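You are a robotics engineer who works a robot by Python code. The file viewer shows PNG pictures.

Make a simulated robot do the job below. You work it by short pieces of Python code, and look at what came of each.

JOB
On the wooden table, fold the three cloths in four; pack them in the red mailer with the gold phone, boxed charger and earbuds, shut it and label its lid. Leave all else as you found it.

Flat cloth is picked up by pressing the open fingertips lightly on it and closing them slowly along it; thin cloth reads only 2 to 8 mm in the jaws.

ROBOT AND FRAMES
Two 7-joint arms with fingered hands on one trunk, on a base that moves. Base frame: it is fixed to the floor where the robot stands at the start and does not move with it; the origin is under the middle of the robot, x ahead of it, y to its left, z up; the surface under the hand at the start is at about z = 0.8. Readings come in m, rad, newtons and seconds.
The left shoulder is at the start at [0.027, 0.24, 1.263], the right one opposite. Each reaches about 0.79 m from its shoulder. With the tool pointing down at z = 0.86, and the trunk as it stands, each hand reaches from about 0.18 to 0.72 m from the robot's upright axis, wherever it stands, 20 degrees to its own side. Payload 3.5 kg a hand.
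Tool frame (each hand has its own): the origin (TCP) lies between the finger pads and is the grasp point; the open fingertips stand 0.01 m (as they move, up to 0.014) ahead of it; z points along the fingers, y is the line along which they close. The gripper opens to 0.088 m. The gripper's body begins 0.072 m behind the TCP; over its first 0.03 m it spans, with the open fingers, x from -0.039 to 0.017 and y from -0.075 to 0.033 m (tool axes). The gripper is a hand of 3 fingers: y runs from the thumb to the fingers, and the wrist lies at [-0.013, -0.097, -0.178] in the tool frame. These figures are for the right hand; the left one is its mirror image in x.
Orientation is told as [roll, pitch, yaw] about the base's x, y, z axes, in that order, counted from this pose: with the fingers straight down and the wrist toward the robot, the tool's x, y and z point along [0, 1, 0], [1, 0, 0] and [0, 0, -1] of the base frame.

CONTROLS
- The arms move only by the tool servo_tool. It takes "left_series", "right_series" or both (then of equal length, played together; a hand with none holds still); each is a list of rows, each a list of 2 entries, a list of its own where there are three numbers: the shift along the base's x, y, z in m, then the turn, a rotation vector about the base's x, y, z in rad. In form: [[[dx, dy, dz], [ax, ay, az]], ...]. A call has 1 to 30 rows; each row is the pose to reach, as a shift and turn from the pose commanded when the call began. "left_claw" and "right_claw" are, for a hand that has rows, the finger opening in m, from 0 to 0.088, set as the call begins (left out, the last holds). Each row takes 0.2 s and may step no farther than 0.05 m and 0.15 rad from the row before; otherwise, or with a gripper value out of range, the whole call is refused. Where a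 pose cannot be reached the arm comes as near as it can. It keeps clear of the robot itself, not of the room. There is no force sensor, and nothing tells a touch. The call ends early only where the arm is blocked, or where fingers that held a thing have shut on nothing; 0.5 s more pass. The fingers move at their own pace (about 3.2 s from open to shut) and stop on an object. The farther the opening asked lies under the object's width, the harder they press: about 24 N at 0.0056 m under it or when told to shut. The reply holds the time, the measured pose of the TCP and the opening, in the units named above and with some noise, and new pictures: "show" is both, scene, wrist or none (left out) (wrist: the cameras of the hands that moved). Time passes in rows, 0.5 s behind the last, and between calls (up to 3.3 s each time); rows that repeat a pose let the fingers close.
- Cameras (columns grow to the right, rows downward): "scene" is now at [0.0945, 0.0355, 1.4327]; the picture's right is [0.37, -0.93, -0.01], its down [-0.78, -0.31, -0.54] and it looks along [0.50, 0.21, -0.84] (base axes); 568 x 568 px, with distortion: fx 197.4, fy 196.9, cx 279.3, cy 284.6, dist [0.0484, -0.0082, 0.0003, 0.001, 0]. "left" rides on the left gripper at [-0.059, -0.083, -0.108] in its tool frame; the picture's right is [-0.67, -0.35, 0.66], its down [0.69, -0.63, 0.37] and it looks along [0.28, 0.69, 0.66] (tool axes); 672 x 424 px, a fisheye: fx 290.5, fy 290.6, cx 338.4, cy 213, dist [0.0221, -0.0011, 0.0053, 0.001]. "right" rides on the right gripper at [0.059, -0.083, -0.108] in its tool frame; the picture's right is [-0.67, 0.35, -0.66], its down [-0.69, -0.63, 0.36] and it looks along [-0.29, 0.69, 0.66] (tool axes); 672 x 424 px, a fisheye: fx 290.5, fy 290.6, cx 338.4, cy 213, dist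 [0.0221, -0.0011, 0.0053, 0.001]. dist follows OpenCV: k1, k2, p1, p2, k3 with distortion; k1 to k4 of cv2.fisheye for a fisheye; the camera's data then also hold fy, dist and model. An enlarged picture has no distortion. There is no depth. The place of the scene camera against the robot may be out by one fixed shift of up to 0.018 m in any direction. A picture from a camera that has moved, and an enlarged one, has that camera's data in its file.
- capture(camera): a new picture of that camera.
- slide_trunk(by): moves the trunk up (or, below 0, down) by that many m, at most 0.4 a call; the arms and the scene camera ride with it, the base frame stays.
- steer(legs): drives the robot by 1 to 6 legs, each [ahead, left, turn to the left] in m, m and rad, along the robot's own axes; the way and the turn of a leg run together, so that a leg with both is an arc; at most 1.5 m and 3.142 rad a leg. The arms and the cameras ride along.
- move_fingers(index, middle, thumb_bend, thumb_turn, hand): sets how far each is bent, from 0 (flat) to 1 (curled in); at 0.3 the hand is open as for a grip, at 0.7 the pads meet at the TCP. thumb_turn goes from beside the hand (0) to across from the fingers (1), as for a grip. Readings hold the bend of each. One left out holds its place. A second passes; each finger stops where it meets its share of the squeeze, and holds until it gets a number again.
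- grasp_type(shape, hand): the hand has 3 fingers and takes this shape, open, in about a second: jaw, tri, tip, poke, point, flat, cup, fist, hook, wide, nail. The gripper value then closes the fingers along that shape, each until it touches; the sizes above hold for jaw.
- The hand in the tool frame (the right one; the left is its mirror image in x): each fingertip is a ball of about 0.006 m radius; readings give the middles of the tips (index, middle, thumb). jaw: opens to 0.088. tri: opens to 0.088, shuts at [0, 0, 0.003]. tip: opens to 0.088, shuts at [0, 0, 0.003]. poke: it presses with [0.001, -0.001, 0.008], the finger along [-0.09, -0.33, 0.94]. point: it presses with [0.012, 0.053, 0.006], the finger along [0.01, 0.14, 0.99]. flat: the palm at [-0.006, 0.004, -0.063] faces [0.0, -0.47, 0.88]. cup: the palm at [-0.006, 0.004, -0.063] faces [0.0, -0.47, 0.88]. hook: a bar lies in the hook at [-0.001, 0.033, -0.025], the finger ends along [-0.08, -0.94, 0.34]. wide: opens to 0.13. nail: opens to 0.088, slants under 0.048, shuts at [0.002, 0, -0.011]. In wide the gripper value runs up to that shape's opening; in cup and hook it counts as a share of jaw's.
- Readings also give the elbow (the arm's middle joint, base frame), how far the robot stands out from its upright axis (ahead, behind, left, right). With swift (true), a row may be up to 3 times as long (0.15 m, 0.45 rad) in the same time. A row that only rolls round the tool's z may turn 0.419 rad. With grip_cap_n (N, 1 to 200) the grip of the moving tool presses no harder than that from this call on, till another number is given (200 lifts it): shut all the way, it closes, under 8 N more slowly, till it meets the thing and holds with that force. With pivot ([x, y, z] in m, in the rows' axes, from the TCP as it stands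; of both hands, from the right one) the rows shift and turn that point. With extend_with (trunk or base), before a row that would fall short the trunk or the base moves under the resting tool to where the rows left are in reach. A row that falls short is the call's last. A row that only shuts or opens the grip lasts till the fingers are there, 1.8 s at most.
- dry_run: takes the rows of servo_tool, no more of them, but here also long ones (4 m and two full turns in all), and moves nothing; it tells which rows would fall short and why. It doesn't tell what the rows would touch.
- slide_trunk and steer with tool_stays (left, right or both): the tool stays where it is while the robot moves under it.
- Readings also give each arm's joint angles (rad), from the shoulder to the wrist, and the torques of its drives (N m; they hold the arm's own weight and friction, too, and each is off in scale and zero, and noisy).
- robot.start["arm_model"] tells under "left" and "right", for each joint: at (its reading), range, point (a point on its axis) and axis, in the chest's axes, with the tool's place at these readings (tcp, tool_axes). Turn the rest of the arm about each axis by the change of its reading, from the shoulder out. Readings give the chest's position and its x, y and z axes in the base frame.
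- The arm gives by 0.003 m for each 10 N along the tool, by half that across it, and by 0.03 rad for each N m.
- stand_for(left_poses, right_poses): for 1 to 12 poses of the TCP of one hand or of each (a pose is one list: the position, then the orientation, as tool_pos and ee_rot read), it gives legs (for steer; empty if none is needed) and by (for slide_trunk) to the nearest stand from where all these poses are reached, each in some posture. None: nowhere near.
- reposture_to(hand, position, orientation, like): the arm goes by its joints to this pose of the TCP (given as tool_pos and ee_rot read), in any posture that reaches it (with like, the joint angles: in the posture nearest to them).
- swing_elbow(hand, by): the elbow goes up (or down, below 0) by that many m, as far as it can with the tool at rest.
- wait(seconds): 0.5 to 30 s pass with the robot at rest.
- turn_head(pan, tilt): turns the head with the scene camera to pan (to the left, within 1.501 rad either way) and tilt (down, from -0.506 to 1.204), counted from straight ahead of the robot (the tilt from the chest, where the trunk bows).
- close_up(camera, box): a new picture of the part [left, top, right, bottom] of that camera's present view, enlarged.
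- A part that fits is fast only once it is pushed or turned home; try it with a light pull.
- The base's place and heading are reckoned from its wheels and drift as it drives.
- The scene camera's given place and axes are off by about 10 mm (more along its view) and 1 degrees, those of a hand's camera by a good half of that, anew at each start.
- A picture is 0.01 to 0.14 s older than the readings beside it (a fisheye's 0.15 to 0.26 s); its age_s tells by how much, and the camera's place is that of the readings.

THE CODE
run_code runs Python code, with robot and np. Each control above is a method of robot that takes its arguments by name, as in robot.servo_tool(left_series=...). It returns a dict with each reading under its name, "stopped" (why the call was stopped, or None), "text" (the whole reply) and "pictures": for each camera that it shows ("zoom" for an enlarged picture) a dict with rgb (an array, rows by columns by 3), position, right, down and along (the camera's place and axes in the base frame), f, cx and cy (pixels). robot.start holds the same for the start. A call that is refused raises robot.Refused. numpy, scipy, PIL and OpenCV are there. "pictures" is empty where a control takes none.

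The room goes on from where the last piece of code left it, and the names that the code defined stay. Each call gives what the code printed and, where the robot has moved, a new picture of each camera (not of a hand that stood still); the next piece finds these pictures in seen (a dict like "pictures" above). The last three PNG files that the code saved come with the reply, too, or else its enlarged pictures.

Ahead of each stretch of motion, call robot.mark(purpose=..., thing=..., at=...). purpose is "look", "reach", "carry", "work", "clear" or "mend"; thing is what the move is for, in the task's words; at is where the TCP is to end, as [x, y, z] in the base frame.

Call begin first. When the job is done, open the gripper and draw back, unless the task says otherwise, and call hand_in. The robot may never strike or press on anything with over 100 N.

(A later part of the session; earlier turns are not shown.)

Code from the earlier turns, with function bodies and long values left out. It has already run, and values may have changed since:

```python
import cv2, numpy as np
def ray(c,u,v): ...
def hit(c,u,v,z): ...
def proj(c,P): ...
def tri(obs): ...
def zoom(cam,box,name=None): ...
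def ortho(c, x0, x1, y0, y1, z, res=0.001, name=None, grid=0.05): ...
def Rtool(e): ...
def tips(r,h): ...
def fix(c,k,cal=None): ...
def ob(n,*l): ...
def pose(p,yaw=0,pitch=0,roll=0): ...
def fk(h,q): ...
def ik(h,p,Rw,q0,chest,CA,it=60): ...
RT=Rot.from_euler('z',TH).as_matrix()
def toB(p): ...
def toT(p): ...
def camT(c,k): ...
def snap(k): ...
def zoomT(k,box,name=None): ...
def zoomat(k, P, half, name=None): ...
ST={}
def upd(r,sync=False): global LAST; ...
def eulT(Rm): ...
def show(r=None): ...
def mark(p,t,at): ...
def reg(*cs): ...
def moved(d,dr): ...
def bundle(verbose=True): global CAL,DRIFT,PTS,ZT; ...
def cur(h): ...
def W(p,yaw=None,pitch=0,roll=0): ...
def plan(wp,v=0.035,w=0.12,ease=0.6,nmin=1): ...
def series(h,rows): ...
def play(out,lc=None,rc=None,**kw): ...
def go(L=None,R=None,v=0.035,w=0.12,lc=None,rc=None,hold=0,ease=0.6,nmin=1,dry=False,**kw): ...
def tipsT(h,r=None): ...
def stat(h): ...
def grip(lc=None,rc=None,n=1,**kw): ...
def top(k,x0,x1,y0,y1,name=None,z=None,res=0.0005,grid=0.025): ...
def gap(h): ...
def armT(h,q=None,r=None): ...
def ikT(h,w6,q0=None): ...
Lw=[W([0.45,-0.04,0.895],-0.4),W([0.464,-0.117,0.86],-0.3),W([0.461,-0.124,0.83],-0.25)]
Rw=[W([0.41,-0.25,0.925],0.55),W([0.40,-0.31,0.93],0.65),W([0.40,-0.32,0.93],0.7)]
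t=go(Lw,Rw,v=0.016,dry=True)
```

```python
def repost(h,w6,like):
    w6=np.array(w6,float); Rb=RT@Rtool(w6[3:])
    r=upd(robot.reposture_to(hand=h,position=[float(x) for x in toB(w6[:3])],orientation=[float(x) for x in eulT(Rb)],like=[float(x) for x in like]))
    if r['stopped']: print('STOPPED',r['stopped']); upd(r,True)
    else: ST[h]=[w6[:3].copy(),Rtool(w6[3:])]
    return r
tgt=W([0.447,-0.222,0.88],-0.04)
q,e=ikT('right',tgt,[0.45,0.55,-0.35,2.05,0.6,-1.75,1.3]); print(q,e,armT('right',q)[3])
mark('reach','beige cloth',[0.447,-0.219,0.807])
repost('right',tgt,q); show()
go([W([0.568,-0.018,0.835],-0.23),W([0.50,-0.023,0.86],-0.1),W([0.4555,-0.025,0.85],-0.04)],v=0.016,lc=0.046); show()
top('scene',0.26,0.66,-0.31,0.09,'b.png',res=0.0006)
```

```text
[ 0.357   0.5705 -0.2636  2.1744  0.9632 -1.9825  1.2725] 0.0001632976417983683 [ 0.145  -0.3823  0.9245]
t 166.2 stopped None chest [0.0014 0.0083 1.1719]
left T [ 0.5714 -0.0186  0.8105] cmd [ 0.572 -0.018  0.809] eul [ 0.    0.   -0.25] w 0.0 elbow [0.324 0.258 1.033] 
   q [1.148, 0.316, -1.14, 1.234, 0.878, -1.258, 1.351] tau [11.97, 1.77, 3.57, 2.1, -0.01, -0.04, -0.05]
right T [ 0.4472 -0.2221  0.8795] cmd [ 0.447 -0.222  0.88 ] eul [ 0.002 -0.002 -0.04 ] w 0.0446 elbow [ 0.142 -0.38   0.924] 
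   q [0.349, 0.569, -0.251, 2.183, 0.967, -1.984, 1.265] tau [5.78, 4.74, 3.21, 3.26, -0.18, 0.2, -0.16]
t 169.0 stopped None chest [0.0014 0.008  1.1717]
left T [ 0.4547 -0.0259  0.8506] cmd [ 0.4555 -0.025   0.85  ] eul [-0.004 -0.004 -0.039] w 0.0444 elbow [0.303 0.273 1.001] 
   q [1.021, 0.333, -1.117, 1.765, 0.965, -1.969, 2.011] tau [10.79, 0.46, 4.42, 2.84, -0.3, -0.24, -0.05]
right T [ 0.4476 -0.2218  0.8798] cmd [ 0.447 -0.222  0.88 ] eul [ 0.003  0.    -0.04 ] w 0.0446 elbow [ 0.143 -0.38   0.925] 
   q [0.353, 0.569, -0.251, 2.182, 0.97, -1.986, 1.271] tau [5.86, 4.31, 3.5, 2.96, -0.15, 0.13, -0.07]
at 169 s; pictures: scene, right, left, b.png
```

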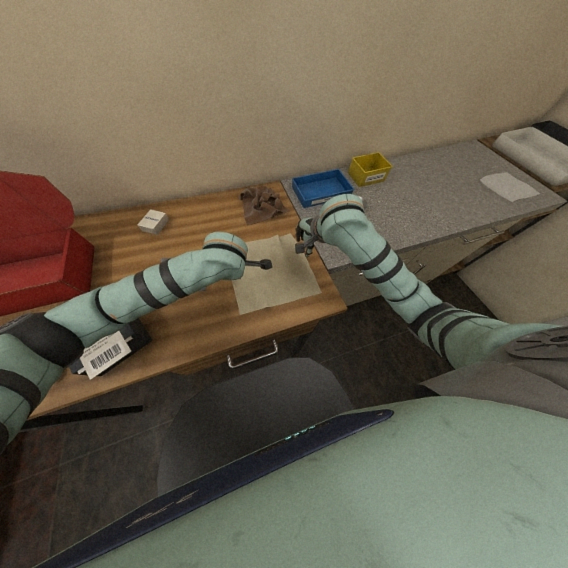

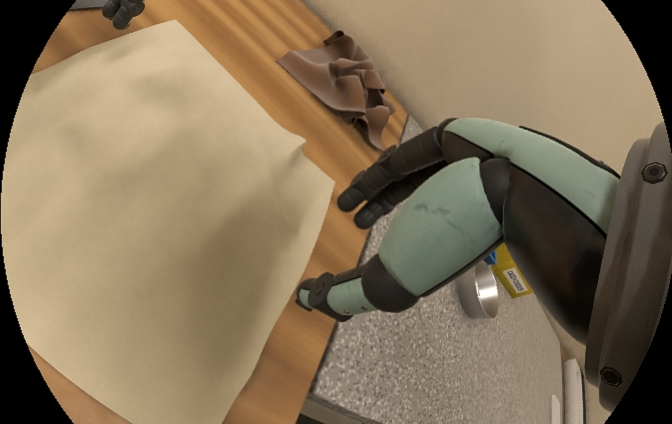

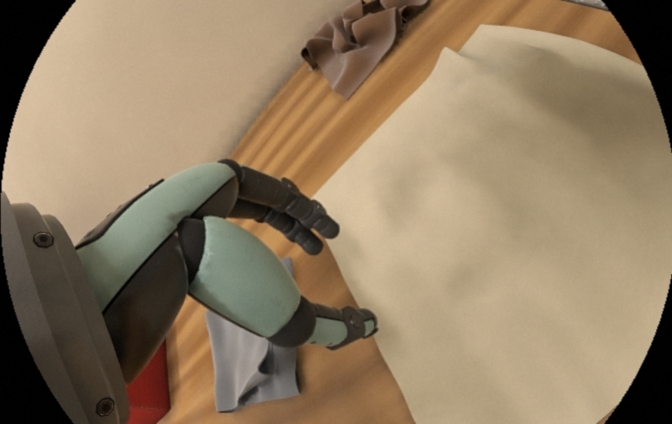

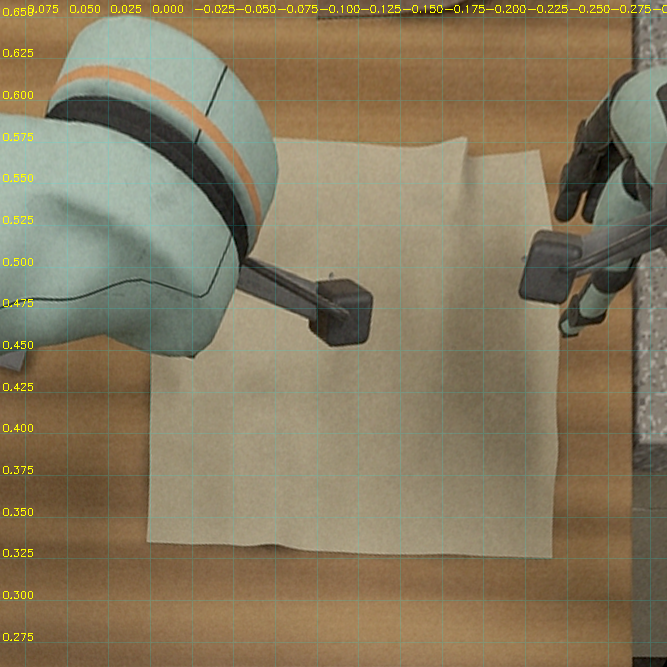

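```python
go([W([0.4555,-0.025,0.83],-0.04,pitch=0.018),W([0.4555,-0.025,0.807],-0.04,pitch=0.018)],[W([0.447,-0.219,0.83],-0.04,pitch=0.014),W([0.447,-0.219,0.807],-0.04,pitch=0.014)],v=[0.02,0.01],lc=0.046,rc=0.046); stat('left'); stat('right')
mark('work','beige cloth',[0.4555,-0.025,0.807])
grip(lc=0.0,rc=0.0,n=2,grip_cap_n=12); stat('left'); stat('right'); print(gap('left'),gap('right'))
top('scene',0.30,0.62,-0.28,0.05,'a.png'); top('left',0.30,0.62,-0.28,0.05,'b.png'); top('right',0.30,0.62,-0.28,0.05,'c.png')
```

```text
z cmd 0.8070 meas 0.8111 w 0.0448 tips [[-0.0044, 0.0287, 0.0043], [0.0093, 0.0282, 0.0023], [-0.0003, -0.0302, 0.003]] tau [7.13, 0.74, 1.8, 1.32, 0.83, 0.18, -0.1] eul [ 0.     0.007 -0.04 ]
z cmd 0.8070 meas 0.8109 w 0.0452 tips [[0.0044, 0.0284, 0.0027], [-0.0088, 0.0288, 0.0031], [-0.0001, -0.0287, 0.0021]] tau [2.65, 2.81, 0.58, 0.72, 0.62, 0.01, -0.13] eul [-0.002  0.002 -0.042]
z cmd 0.8070 meas 0.8118 w 0.0 tips [[-0.008, 0.0, 0.003], [0.0106, 0.0027, 0.0036], [0.0, -0.0091, 0.0043]] tau [6.58, 2.03, 1.18, 0.89, 0.76, 0.02, -0.17] eul [-0.002  0.012 -0.04 ]
z cmd 0.8070 meas 0.8105 w 0.0014 tips [[0.0041, 0.0028, 0.0022], [-0.0091, 0.0002, 0.0019], [0.0001, -0.0093, 0.0021]] tau [3.14, 3.8, 1.66, 0.74, 0.09, 0.08, -0.15] eul [ 0.     0.012 -0.04 ]
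0.0105 0.0108
at 174 s; pictures: scene, right, left, a.png, b.png, c.png
```

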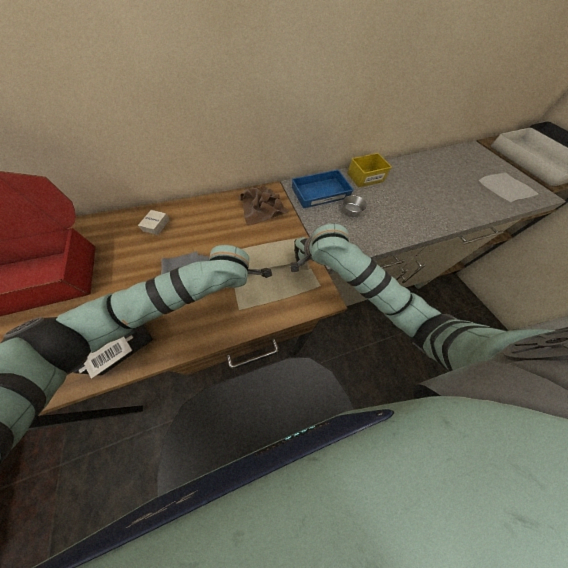

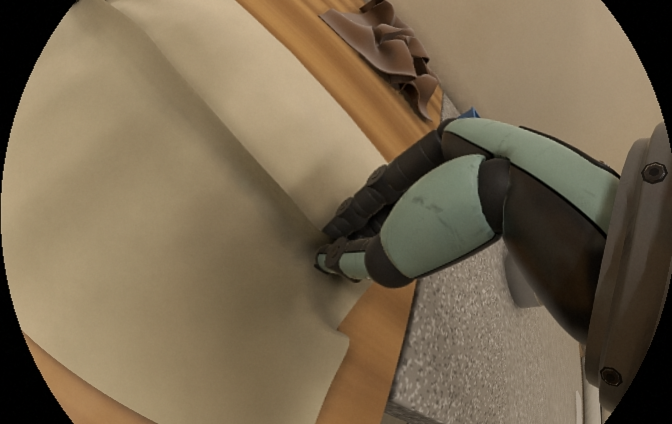

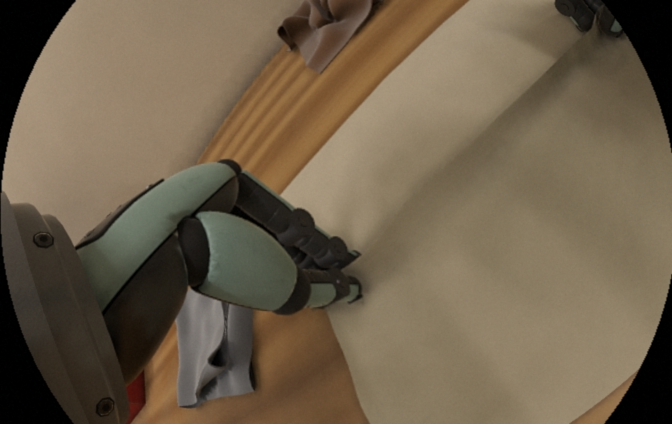

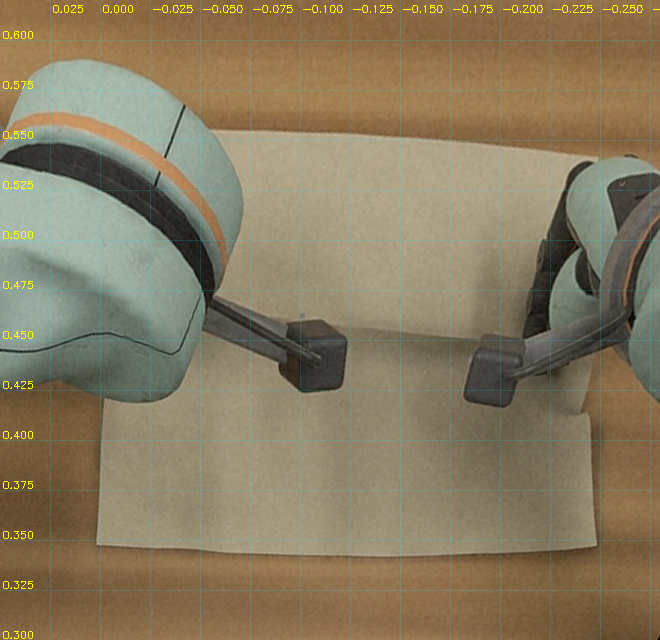

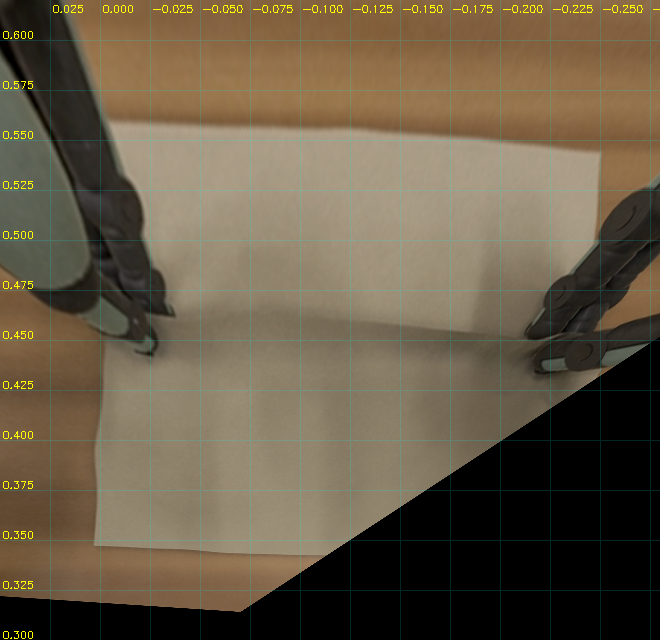

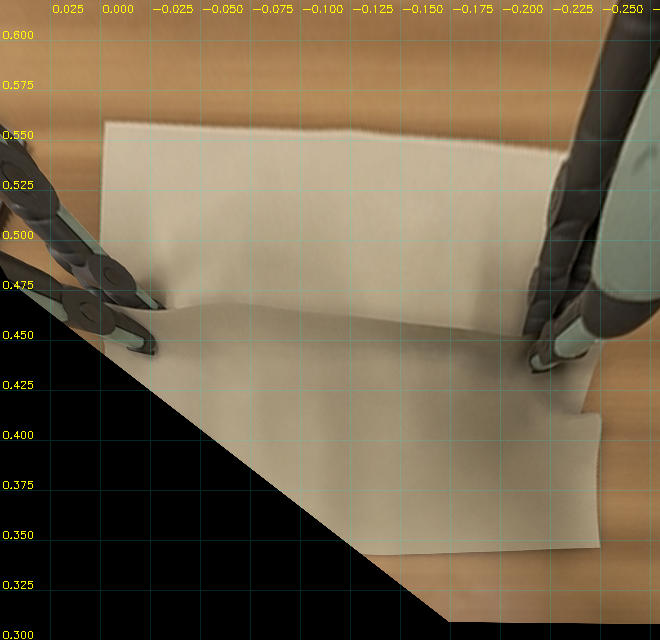

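```python
mark('work','beige cloth',[0.42,0.008,0.821])
def fold1(yl,yr,xl,xr,xe,dy=0,dry=False):
    up=[(0.005,0.87,0,0.3),(0.6,0.93,-0.12,0.8),(1.0,0.936,-0.28,1)]
    Lw=[W([xl+(xe+0.115-xl)*f,yl+dy*g,z_],-0.04*(1-g),pitch=p) for f,z_,p,g in up]; Rw=[W([xr+(xe+0.115-xr)*f,yr+dy*g,z_],-0.04*(1-g),pitch=p) for f,z_,p,g in up]
    dn=[(0.092,0.898,-0.35),(0.05,0.862,-0.4),(0.015,0.833,-0.45),(0,0.821,-0.45)]
    L2=[W([xe+x,yl+dy,z_],0,pitch=p) for x,z_,p in dn]; R2=[W([xe+x,yr+dy,z_],0,pitch=p) for x,z_,p in dn]
    t=go(Lw+L2,Rw+R2,v=0.02,dry=True)
    if 'every row' not in t or dry: return False
    go(Lw,Rw,v=0.022,hold=1); print(gap('left'),gap('right')); go(L2,R2,v=0.018); return True
if fold1(-0.025,-0.219,0.4555,0.447,0.425,dy=0.033):
    show(); top('scene',0.36,0.60,-0.26,0.10,'a.png')
```

```text
21 rows: every row is in reach
left fingertips at the last pose, as now bent (base frame): [[0.5, -0.276, 0.819], [0.501, -0.258, 0.819], [0.491, -0.269, 0.814]]
right fingertips at the last pose, as now bent (base frame): [[0.52, -0.456, 0.821], [0.52, -0.469, 0.82], [0.51, -0.461, 0.815]]
0.009 0.0098
t 179.0 stopped None chest [0.0001 0.0083 1.1722]
left T [0.424  0.0072 0.8221] cmd [0.425 0.008 0.821] eul [-0.003 -0.454 -0.002] w 0.0 elbow [0.257 0.308 0.958] 
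   q [0.826, 0.403, -1.379, 1.929, 0.311, -2.002, 2.253] tau [8.52, 0.32, 3.27, 3.27, -0.3, -0.36, -0.08]
right T [ 0.425  -0.1856  0.8213] cmd [ 0.425 -0.186  0.821] eul [ 0.005 -0.447 -0.004] w 0.0012 elbow [ 0.044 -0.384  0.908] 
   q [0.038, 0.581, -0.536, 2.194, -0.03, -1.176, 1.248] tau [2.76, 3.89, 2.9, 3.51, -0.2, 0.19, -0.04]
at 179 s; pictures: scene, right, left, a.png
```

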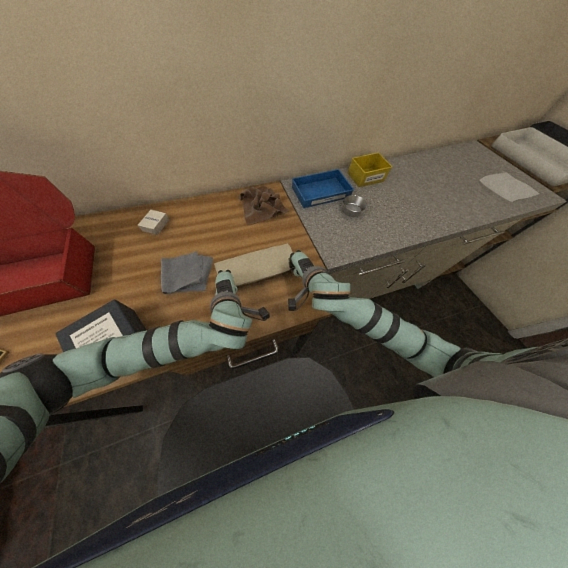

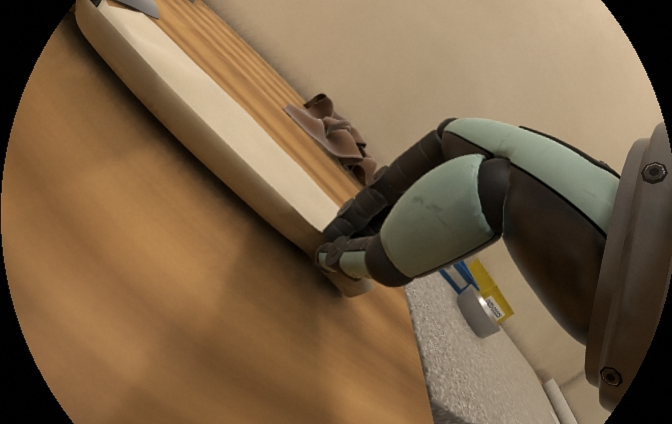

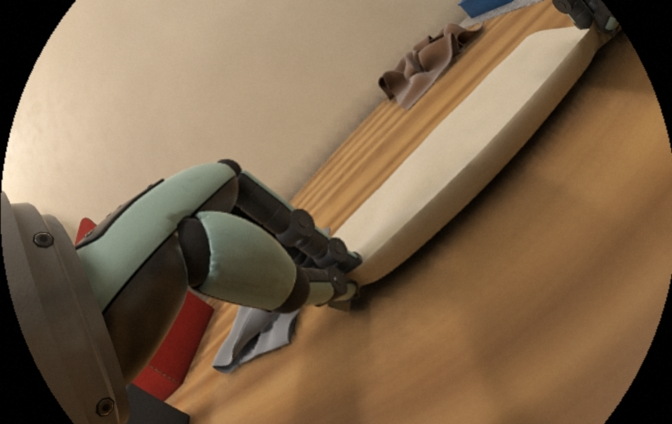

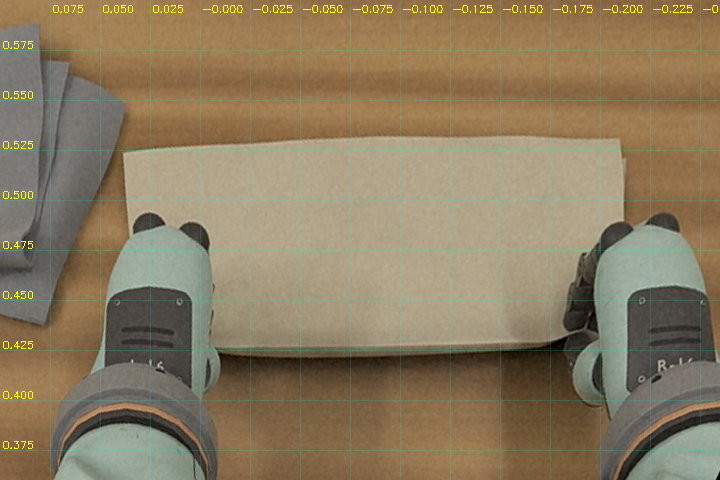

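```python
mark('clear','beige cloth',[0.41,0.008,0.85])
go([W([0.421,0.008,0.822],0,pitch=-0.45)],[W([0.421,-0.186,0.822],0,pitch=-0.45)],lc=0.03,rc=0.03,nmin=4)
mark('reach','beige cloth',[0.431,-0.089,0.845])
Lw=[W([0.409,0.008,0.85],-0.08,pitch=-0.38),W([0.415,0.0,0.87],-0.8,pitch=-0.15),W([0.428,-0.05,0.865],-1.45,pitch=0),W([0.431,-0.089,0.845],-1.56,pitch=0.01)]
Rw=[W([0.409,-0.186,0.85],0.08,pitch=-0.38),W([0.47,-0.18,0.87],0.8,pitch=-0.15),W([0.508,-0.13,0.865],1.45,pitch=0.0),W([0.508,-0.089,0.845],1.58,pitch=0.01)]
t=go(Lw,Rw,v=0.03,dry=True)
if 'every row' in t:
    go(Lw,Rw,v=0.03,rc=0.052,lc=0.052); show()
    top('scene',0.36,0.60,-0.26,0.10,'a.png'); top('left',0.36,0.60,-0.26,0.10,'b.png'); top('right',0.36,0.60,-0.26,0.10,'c.png')
```

```text
17 rows: every row is in reach
left fingertips at the last pose, as now bent (base frame): [[0.51, -0.386, 0.842], [0.524, -0.384, 0.842], [0.511, -0.342, 0.843]]
right fingertips at the last pose, as now bent (base frame): [[0.583, -0.336, 0.842], [0.597, -0.334, 0.842], [0.593, -0.378, 0.843]]
t 184.8 stopped None chest [0.0028 0.0082 1.1722]
left T [ 0.4307 -0.0904  0.8455] cmd [ 0.431 -0.089  0.845] eul [-0.01   0.005 -1.562] w 0.0516 elbow [0.361 0.255 1.148] 
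   q [1.559, 0.433, -1.686, 1.47, 1.92, -0.599, -0.208] tau [13.67, 4.61, 4.78, 0.01, 0.12, 0.25, -0.06]
right T [ 0.5082 -0.0886  0.8447] cmd [ 0.508 -0.089  0.845] eul [-0.002  0.014  1.581] w 0.05 elbow [ 0.294 -0.362  1.048] 
   q [1.021, 0.7, -0.925, 1.386, 1.988, -1.326, -0.562] tau [9.21, 5.31, 5.56, 1.67, 0.14, 0.27, -0.05]
at 185 s; pictures: scene, right, left, a.png, b.png, c.png
```

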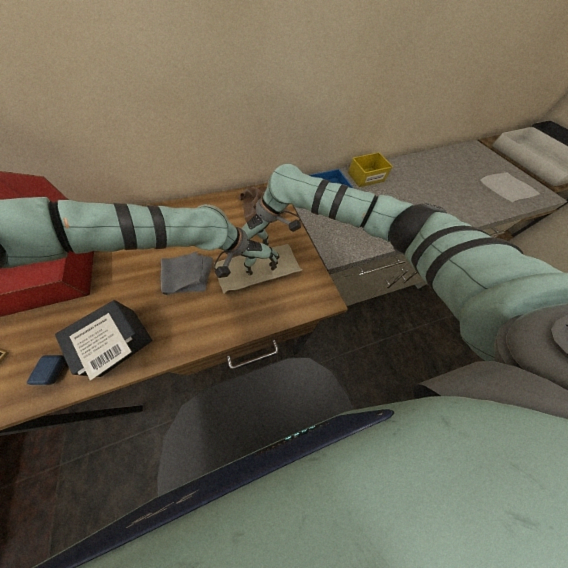

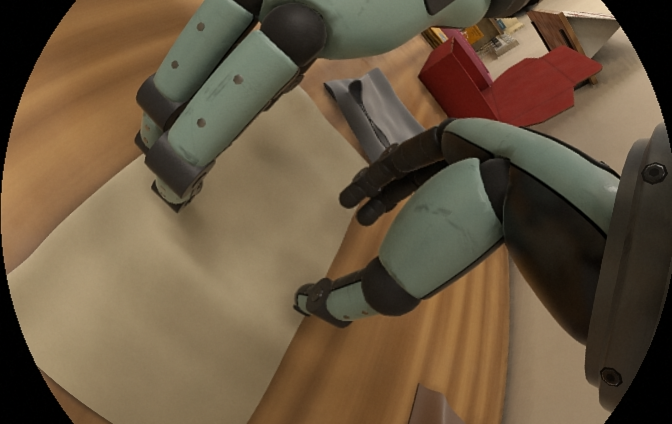

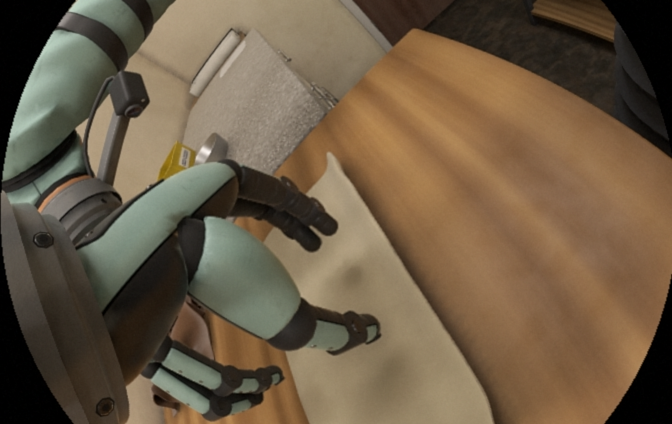

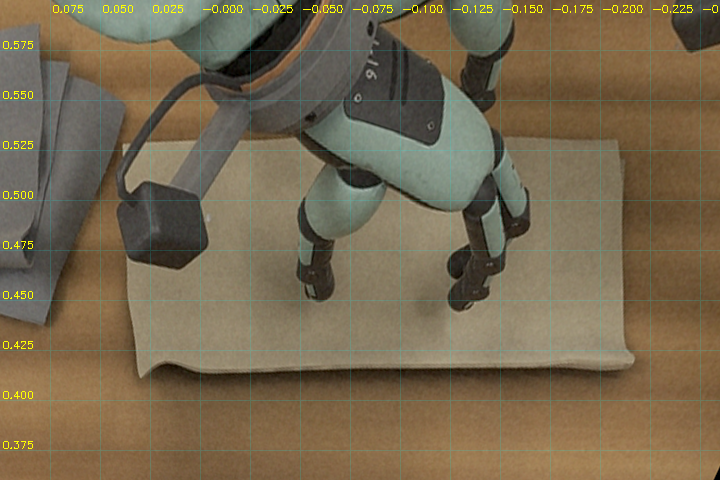

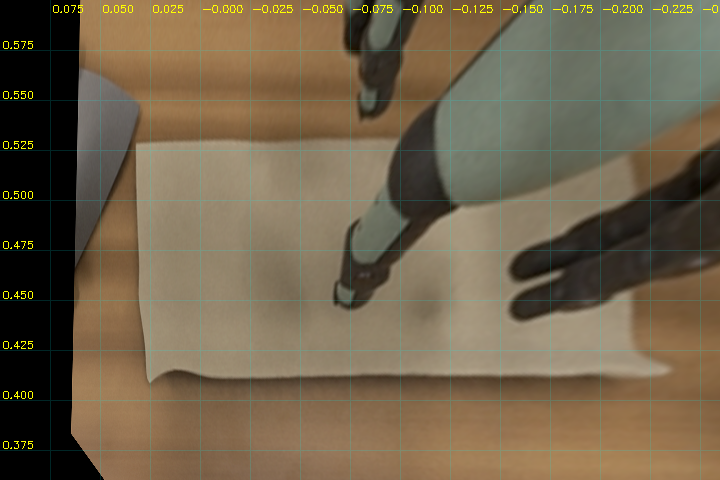

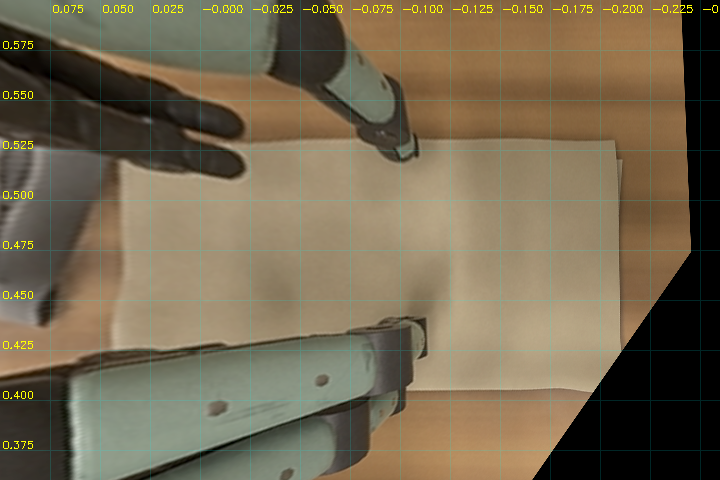

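```python
go([W([0.429,-0.086,0.828],-1.565,pitch=0.018),W([0.429,-0.086,0.8082],-1.565,pitch=0.018)],[W([0.505,-0.0885,0.828],1.575,pitch=0.014),W([0.505,-0.0885,0.8082],1.575,pitch=0.014)],v=[0.015,0.01]); stat('left'); stat('right')
mark('work','beige cloth',[0.429,-0.086,0.808])
grip(lc=0.0,rc=0.0,n=2,grip_cap_n=12); stat('left'); stat('right'); print(gap('left'),gap('right'))
top('scene',0.36,0.60,-0.26,0.10,'a.png'); z=zoomat('scene',[0.42,-0.088,0.81],0.04,'b.png'); top('right',0.36,0.60,-0.26,0.10,'c.png')
```

```text
z cmd 0.8082 meas 0.8113 w 0.052 tips [[-0.005, 0.0316, 0.0035], [0.0094, 0.0311, 0.0034], [0.0, -0.0333, 0.003]] tau [10.97, 2.58, 2.52, -0.07, 0.07, -0.45, -0.13] eul [-0.002  0.01  -1.562]
z cmd 0.8082 meas 0.8120 w 0.0498 tips [[0.0054, 0.0316, 0.0026], [-0.0092, 0.031, 0.0027], [-0.0004, -0.0317, 0.0018]] tau [6.38, 4.52, 2.48, 0.64, -0.43, -0.2, -0.2] eul [-0.005  0.003  1.579]
z cmd 0.8082 meas 0.8115 w 0.0 tips [[-0.005, 0.002, 0.0032], [0.0103, 0.0039, 0.0032], [-0.0005, -0.0098, 0.0027]] tau [10.37, 2.65, 2.47, 0.83, 0.19, -0.28, -0.04] eul [-0.002  0.016 -1.561]
z cmd 0.8082 meas 0.8130 w 0.0 tips [[0.0013, 0.0016, 0.0033], [-0.0098, 0.0039, 0.0039], [-0.0002, -0.0116, 0.0042]] tau [6.61, 6.27, 2.23, -0.41, -0.91, -0.22, -0.28] eul [-0.005  0.01   1.579]
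0.0127 0.0143
at 190 s; pictures: scene, right, left, a.png, b.png, c.png
```

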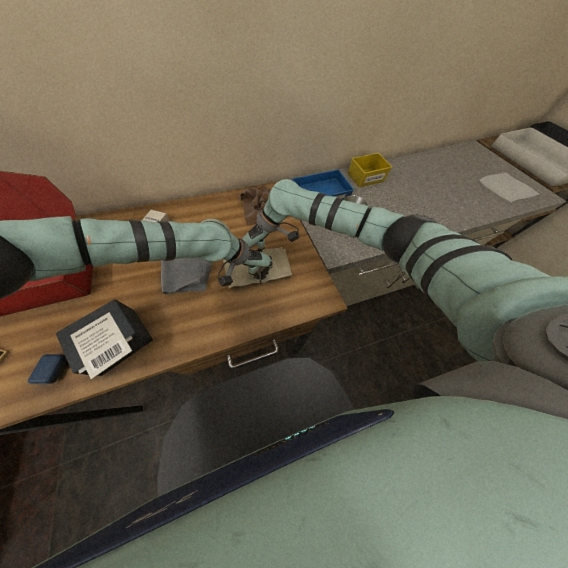

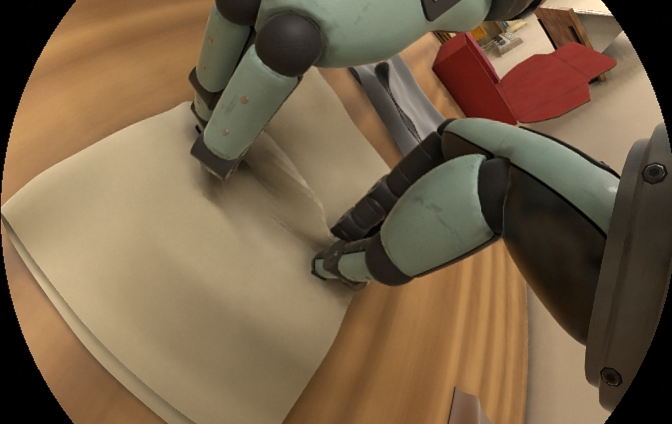

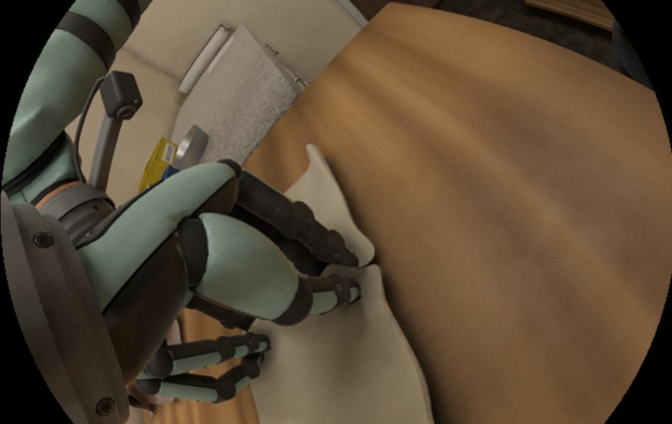

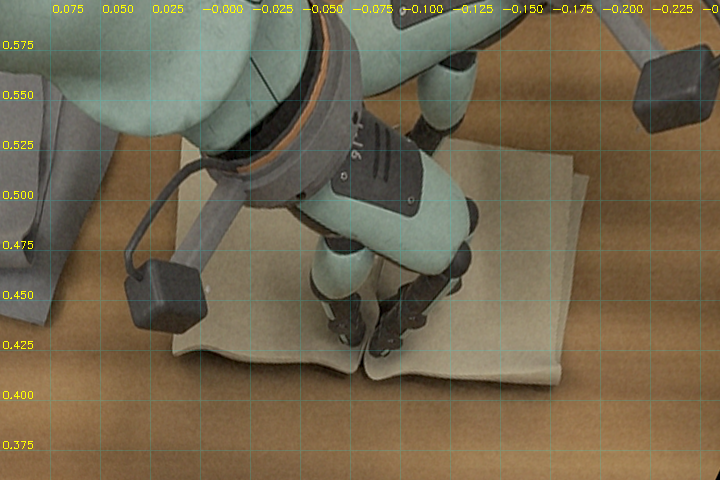

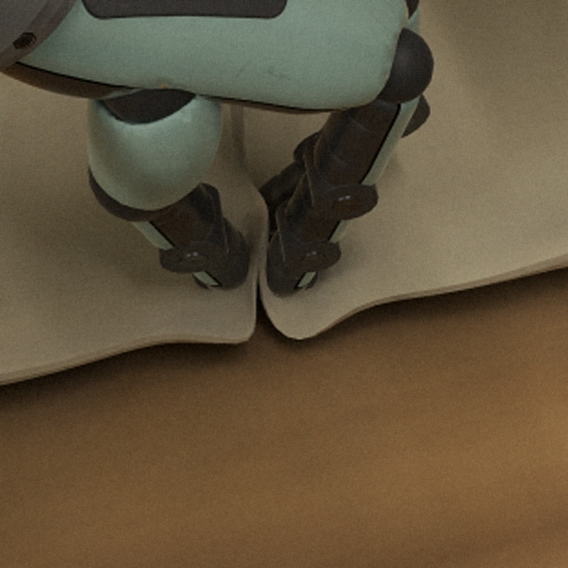

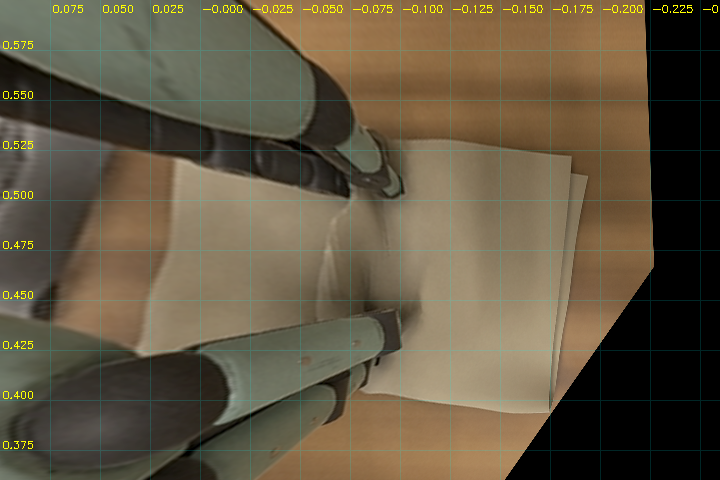

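```python
mark('work','beige cloth',[0.325,0.15,0.826])
def fold2(xl,xr,yl,yr,dx,ye,dry=False):
    y0=(yl+yr)/2; ys=ye-0.125
    up=[(0.02,y0+0.02*(ys-y0),0.87),(0.6,y0+0.55*(ys-y0),0.93),(1,ys,0.933)]
    dn=[(1,ye-0.098,0.897),(1,ye-0.058,0.864),(1,ye-0.021,0.838),(1,ye,0.825)]
    Lw=[W([xl+dx*f,y+(yl-y0),z_],-1.57) for f,y,z_ in up+dn]; Rw=[W([xr+dx*f,y+(yr-y0),z_],1.57) for f,y,z_ in up+dn]
    t=go(Lw,Rw,v=0.02,dry=True)
    if 'every row' not in t or dry: return False
    go(Lw[:3],Rw[:3],v=0.022,hold=1); print(gap('left'),gap('right')); zoomat('scene',[(xl+xr)/2+dx,ys,0.88],0.09,'b.png'); go(Lw[3:],Rw[3:],v=0.018); return True
if fold2(0.429,0.505,-0.086,-0.0885,-0.104,0.148):
    show(); top('scene',0.26,0.50,-0.04,0.24,'a.png'); z=zoomat('right',[0.365,0.09,0.81],0.07,'c.png')
```

```text
23 rows: every row is in reach
left fingertips at the last pose, as now bent (base frame): [[0.379, -0.139, 0.823], [0.395, -0.141, 0.823], [0.384, -0.127, 0.823]]
right fingertips at the last pose, as now bent (base frame): [[0.459, -0.131, 0.822], [0.47, -0.127, 0.821], [0.462, -0.144, 0.821]]
0.0098 0.0128
t 196.6 stopped None chest [0.0019 0.0104 1.1715]
left T [0.3244 0.1483 0.8252] cmd [0.325  0.1492 0.825 ] eul [-0.004 -0.002 -1.568] w 0.0 elbow [0.284 0.447 1.202] 
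   q [1.541, 1.148, -2.059, 2.166, 1.557, -0.255, -0.34] tau [8.88, 3.4, 3.06, 1.3, 0.1, 0.03, -0.02]
right T [0.4012 0.1471 0.8246] cmd [0.401  0.1467 0.825 ] eul [0.002 0.    1.571] w 0.0 elbow [ 0.314 -0.221  1.02 ] 
   q [1.126, 0.236, -1.162, 1.422, 1.496, -1.115, -0.016] tau [8.64, 1.31, 5.24, 1.95, -0.01, 0.25, -0.14]
at 197 s; pictures: scene, right, left, b.png, a.png, c.png
```

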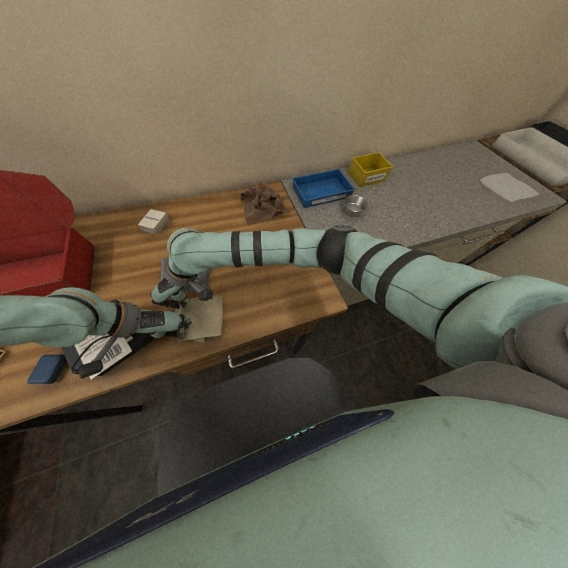

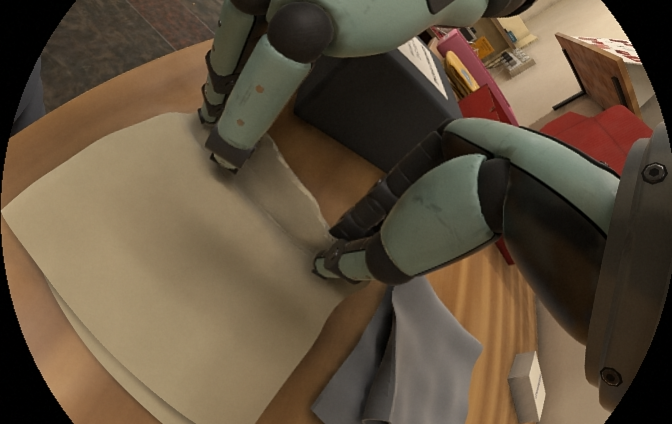

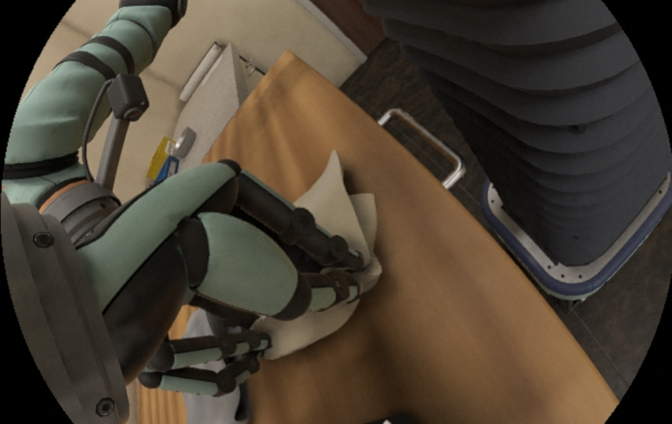

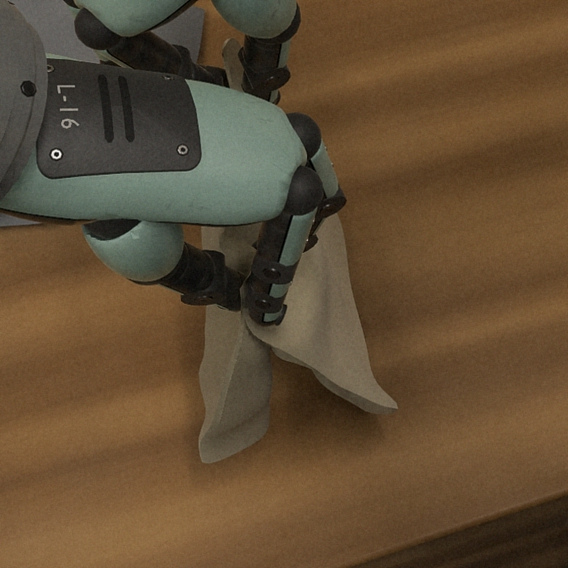

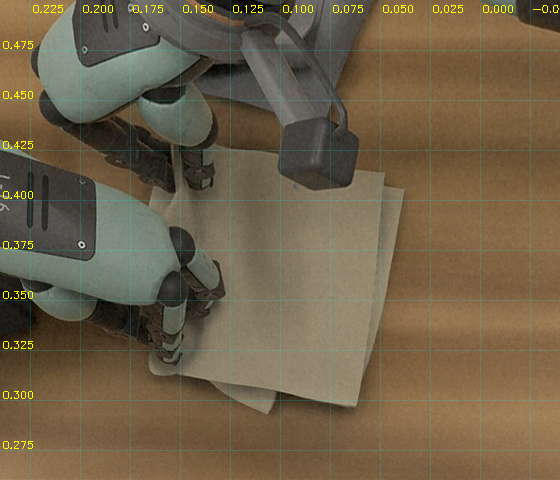

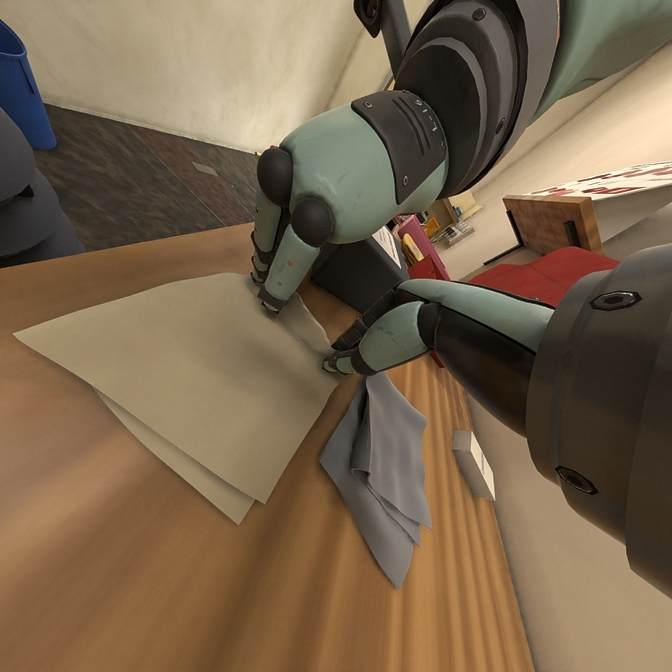

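```python
zl=zoom('left',[240,140,400,370],'a.png'); z=zoomat('scene',[0.315,0.13,0.81],0.04,'b.png'); zr=zoom('right',[200,110,380,330],'c.png')
```

```text
at 197 s; pictures: a.png, b.png, c.png
```

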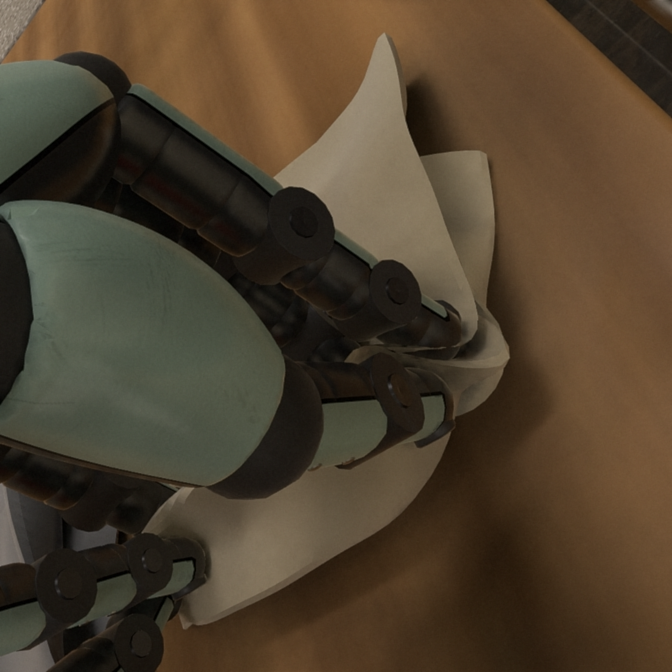

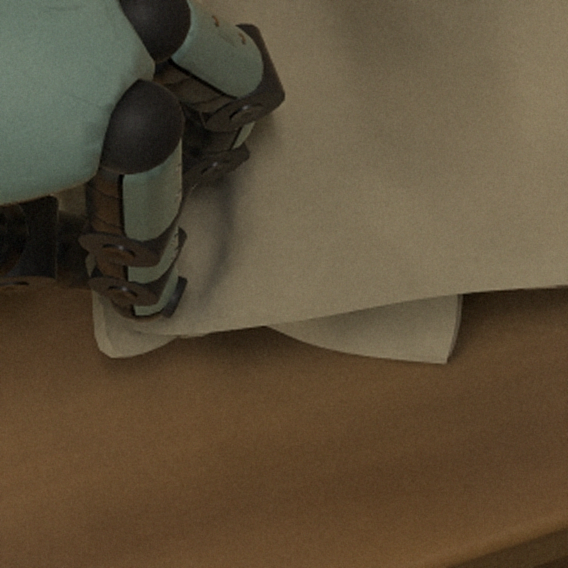

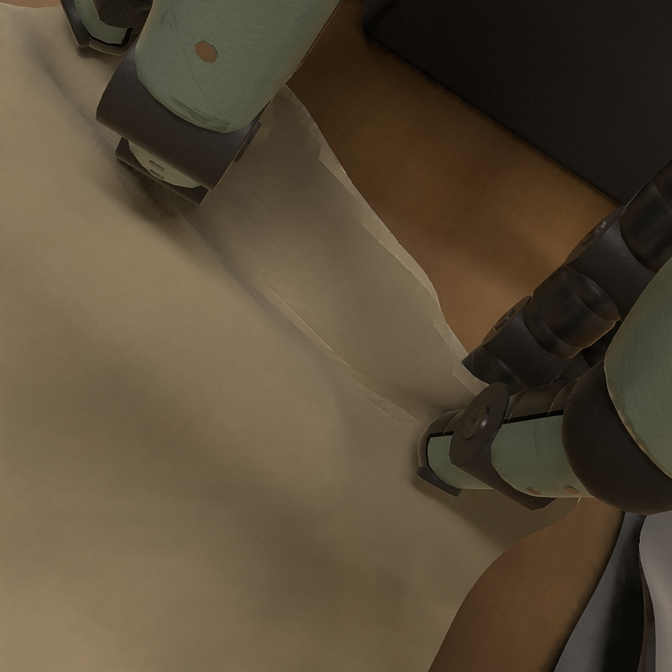

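```python
mark('mend','beige cloth',[0.325,0.14,0.94])
def two(xl,xr,path):
    return [W([xl,y+0.00125,z_],-1.57,pitch=p) for y,z_,p in path],[W([xr,y-0.00125,z_],1.57,pitch=-p) for y,z_,p in path]
Lw,Rw=two(0.325,0.401,[(0.135,0.88,0.05),(0.125,0.935,0.3),(0.135,0.938,0.55)])
L2,R2=two(0.325,0.401,[(0.125,0.908,0.55),(0.085,0.88,0.55),(0.05,0.85,0.55),(0.028,0.832,0.55)])
t=go(Lw+L2,Rw+R2,v=0.02,dry=True)
if 'every row' in t:
    go(Lw,Rw,v=0.022,hold=1); show(); print(gap('left'),gap('right')); z=zoomat('scene',[0.36,0.15,0.88],0.09,'b.png'); zl=zoom('left',[240,100,480,400],'a.png')
```

```text
21 rows: every row is in reach
left fingertips at the last pose, as now bent (base frame): [[0.387, -0.256, 0.831], [0.407, -0.256, 0.828], [0.396, -0.247, 0.835]]
right fingertips at the last pose, as now bent (base frame): [[0.47, -0.249, 0.83], [0.482, -0.247, 0.83], [0.474, -0.258, 0.823]]
t 199.1 stopped None chest [0.0019 0.0095 1.1719]
left T [0.3244 0.1349 0.9388] cmd [0.325  0.1363 0.938 ] eul [-0.005  0.55  -1.569] w 0.0 elbow [0.311 0.339 1.333] 
   q [2.128, 0.881, -2.101, 2.26, 1.922, -0.86, 0.251] tau [10.24, 2.42, 3.26, -0.71, 0.17, 0.06, -0.04]
right T [0.4018 0.1336 0.938 ] cmd [0.401  0.1338 0.938 ] eul [ 0.003 -0.544  1.565] w 0.0 elbow [ 0.283 -0.293  0.987] 
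   q [0.908, 0.414, -0.871, 1.73, 1.674, -0.864, -0.347] tau [8.71, 1.45, 5.56, 2.56, 0.07, 0.38, -0.03]
0.0093 0.013
at 200 s; pictures: scene, right, left, b.png, a.png
```

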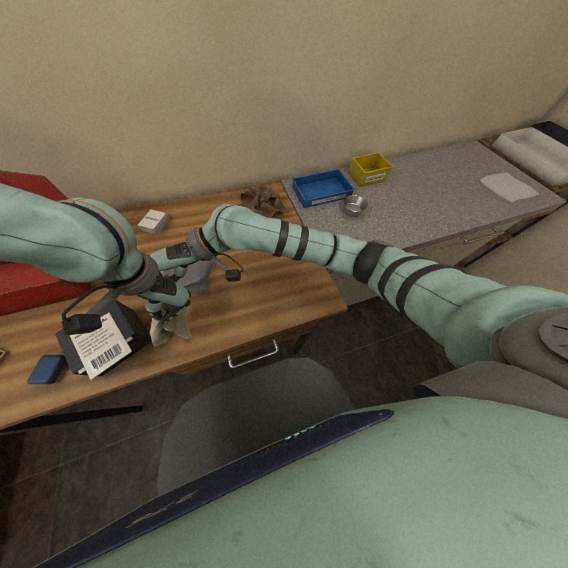

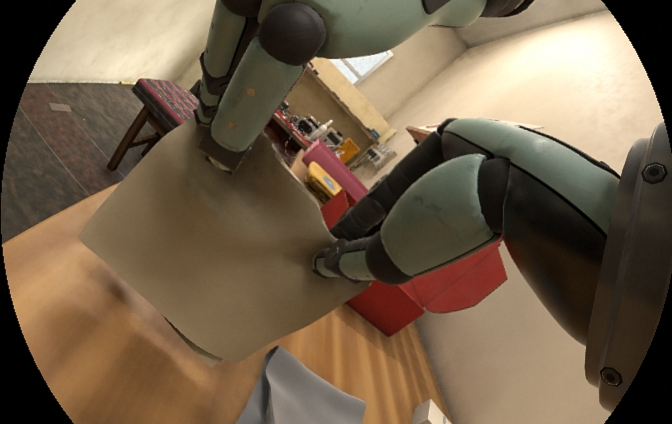

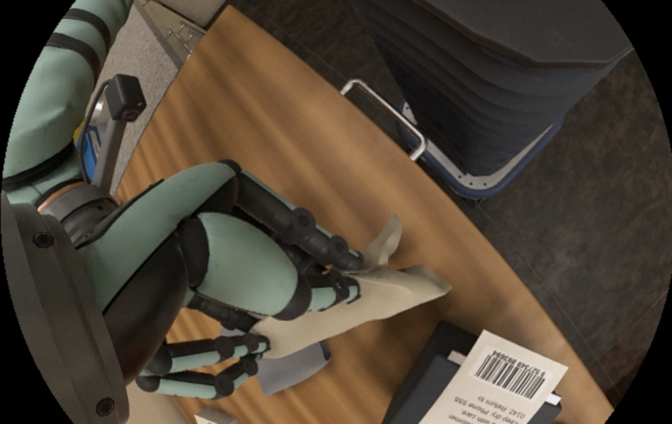

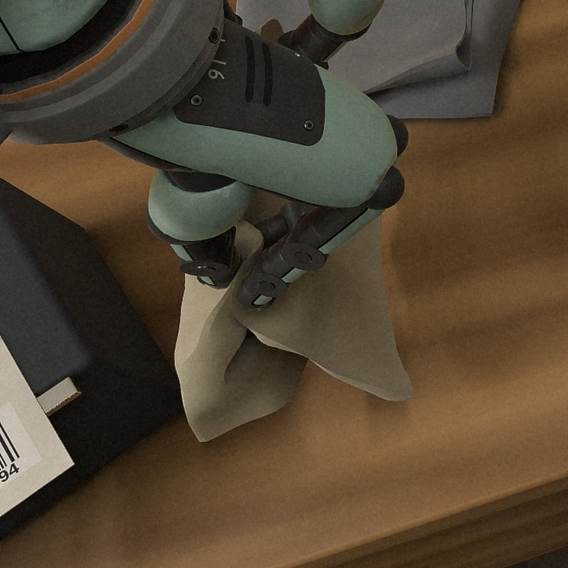

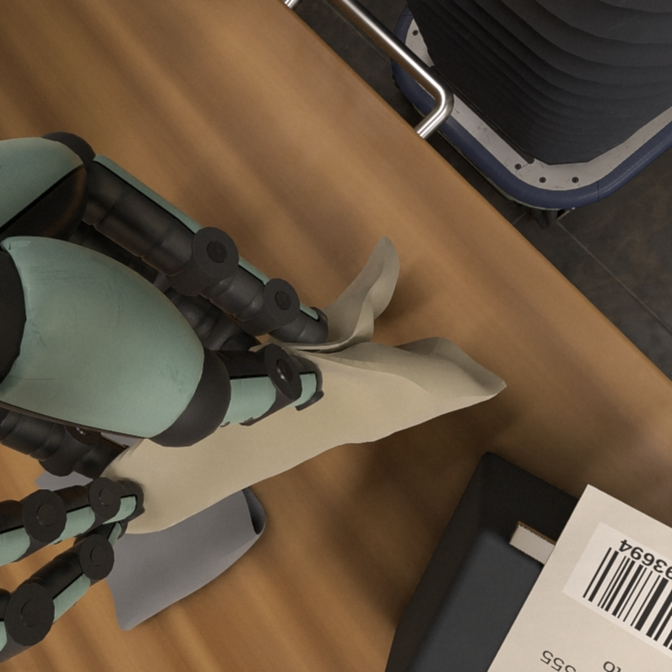

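```python
mark('work','beige cloth',[0.325,0.0,0.832])
L2,R2=two(0.325,0.401,[(0.12,0.908,0.58),(0.075,0.888,0.6),(0.035,0.863,0.6),(0.008,0.84,0.6),(-0.002,0.832,0.6)])
t=go(L2,R2,v=0.018,dry=True)
if 'every row' in t:
    go(L2,R2,v=0.018); show(); top('scene',0.26,0.50,-0.08,0.20,'a.png'); zl=zoom('left',[240,160,480,424],'b.png'); zr=zoom('right',[150,110,420,350],'c.png')
```

```text
12 rows: every row is in reach
left fingertips at the last pose, as now bent (base frame): [[0.39, -0.286, 0.832], [0.41, -0.286, 0.828], [0.399, -0.278, 0.835]]
right fingertips at the last pose, as now bent (base frame): [[0.473, -0.279, 0.83], [0.485, -0.276, 0.831], [0.477, -0.288, 0.823]]
t 203.4 stopped None chest [0.0016 0.0081 1.1722]
left T [ 0.3247 -0.0017  0.8328] cmd [ 0.325  -0.0008  0.832 ] eul [-0.005  0.592 -1.571] w 0.0 elbow [0.354 0.181 1.241] 
   q [1.936, 0.281, -2.042, 1.805, 1.859, -0.829, 0.464] tau [11.31, 4.58, 3.48, -0.8, 0.22, -0.04, -0.09]
right T [ 0.4013 -0.0033  0.8323] cmd [ 0.401  -0.0033  0.832 ] eul [ 0.004 -0.602  1.565] w 0.0 elbow [ 0.191 -0.367  0.942] 
   q [0.538, 0.588, -0.695, 1.651, 2.101, -1.007, -0.977] tau [7.2, 3.85, 4.27, 3.56, 0.22, 0.32, -0.03]
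at 203 s; pictures: scene, right, left, a.png, b.png, c.png
```

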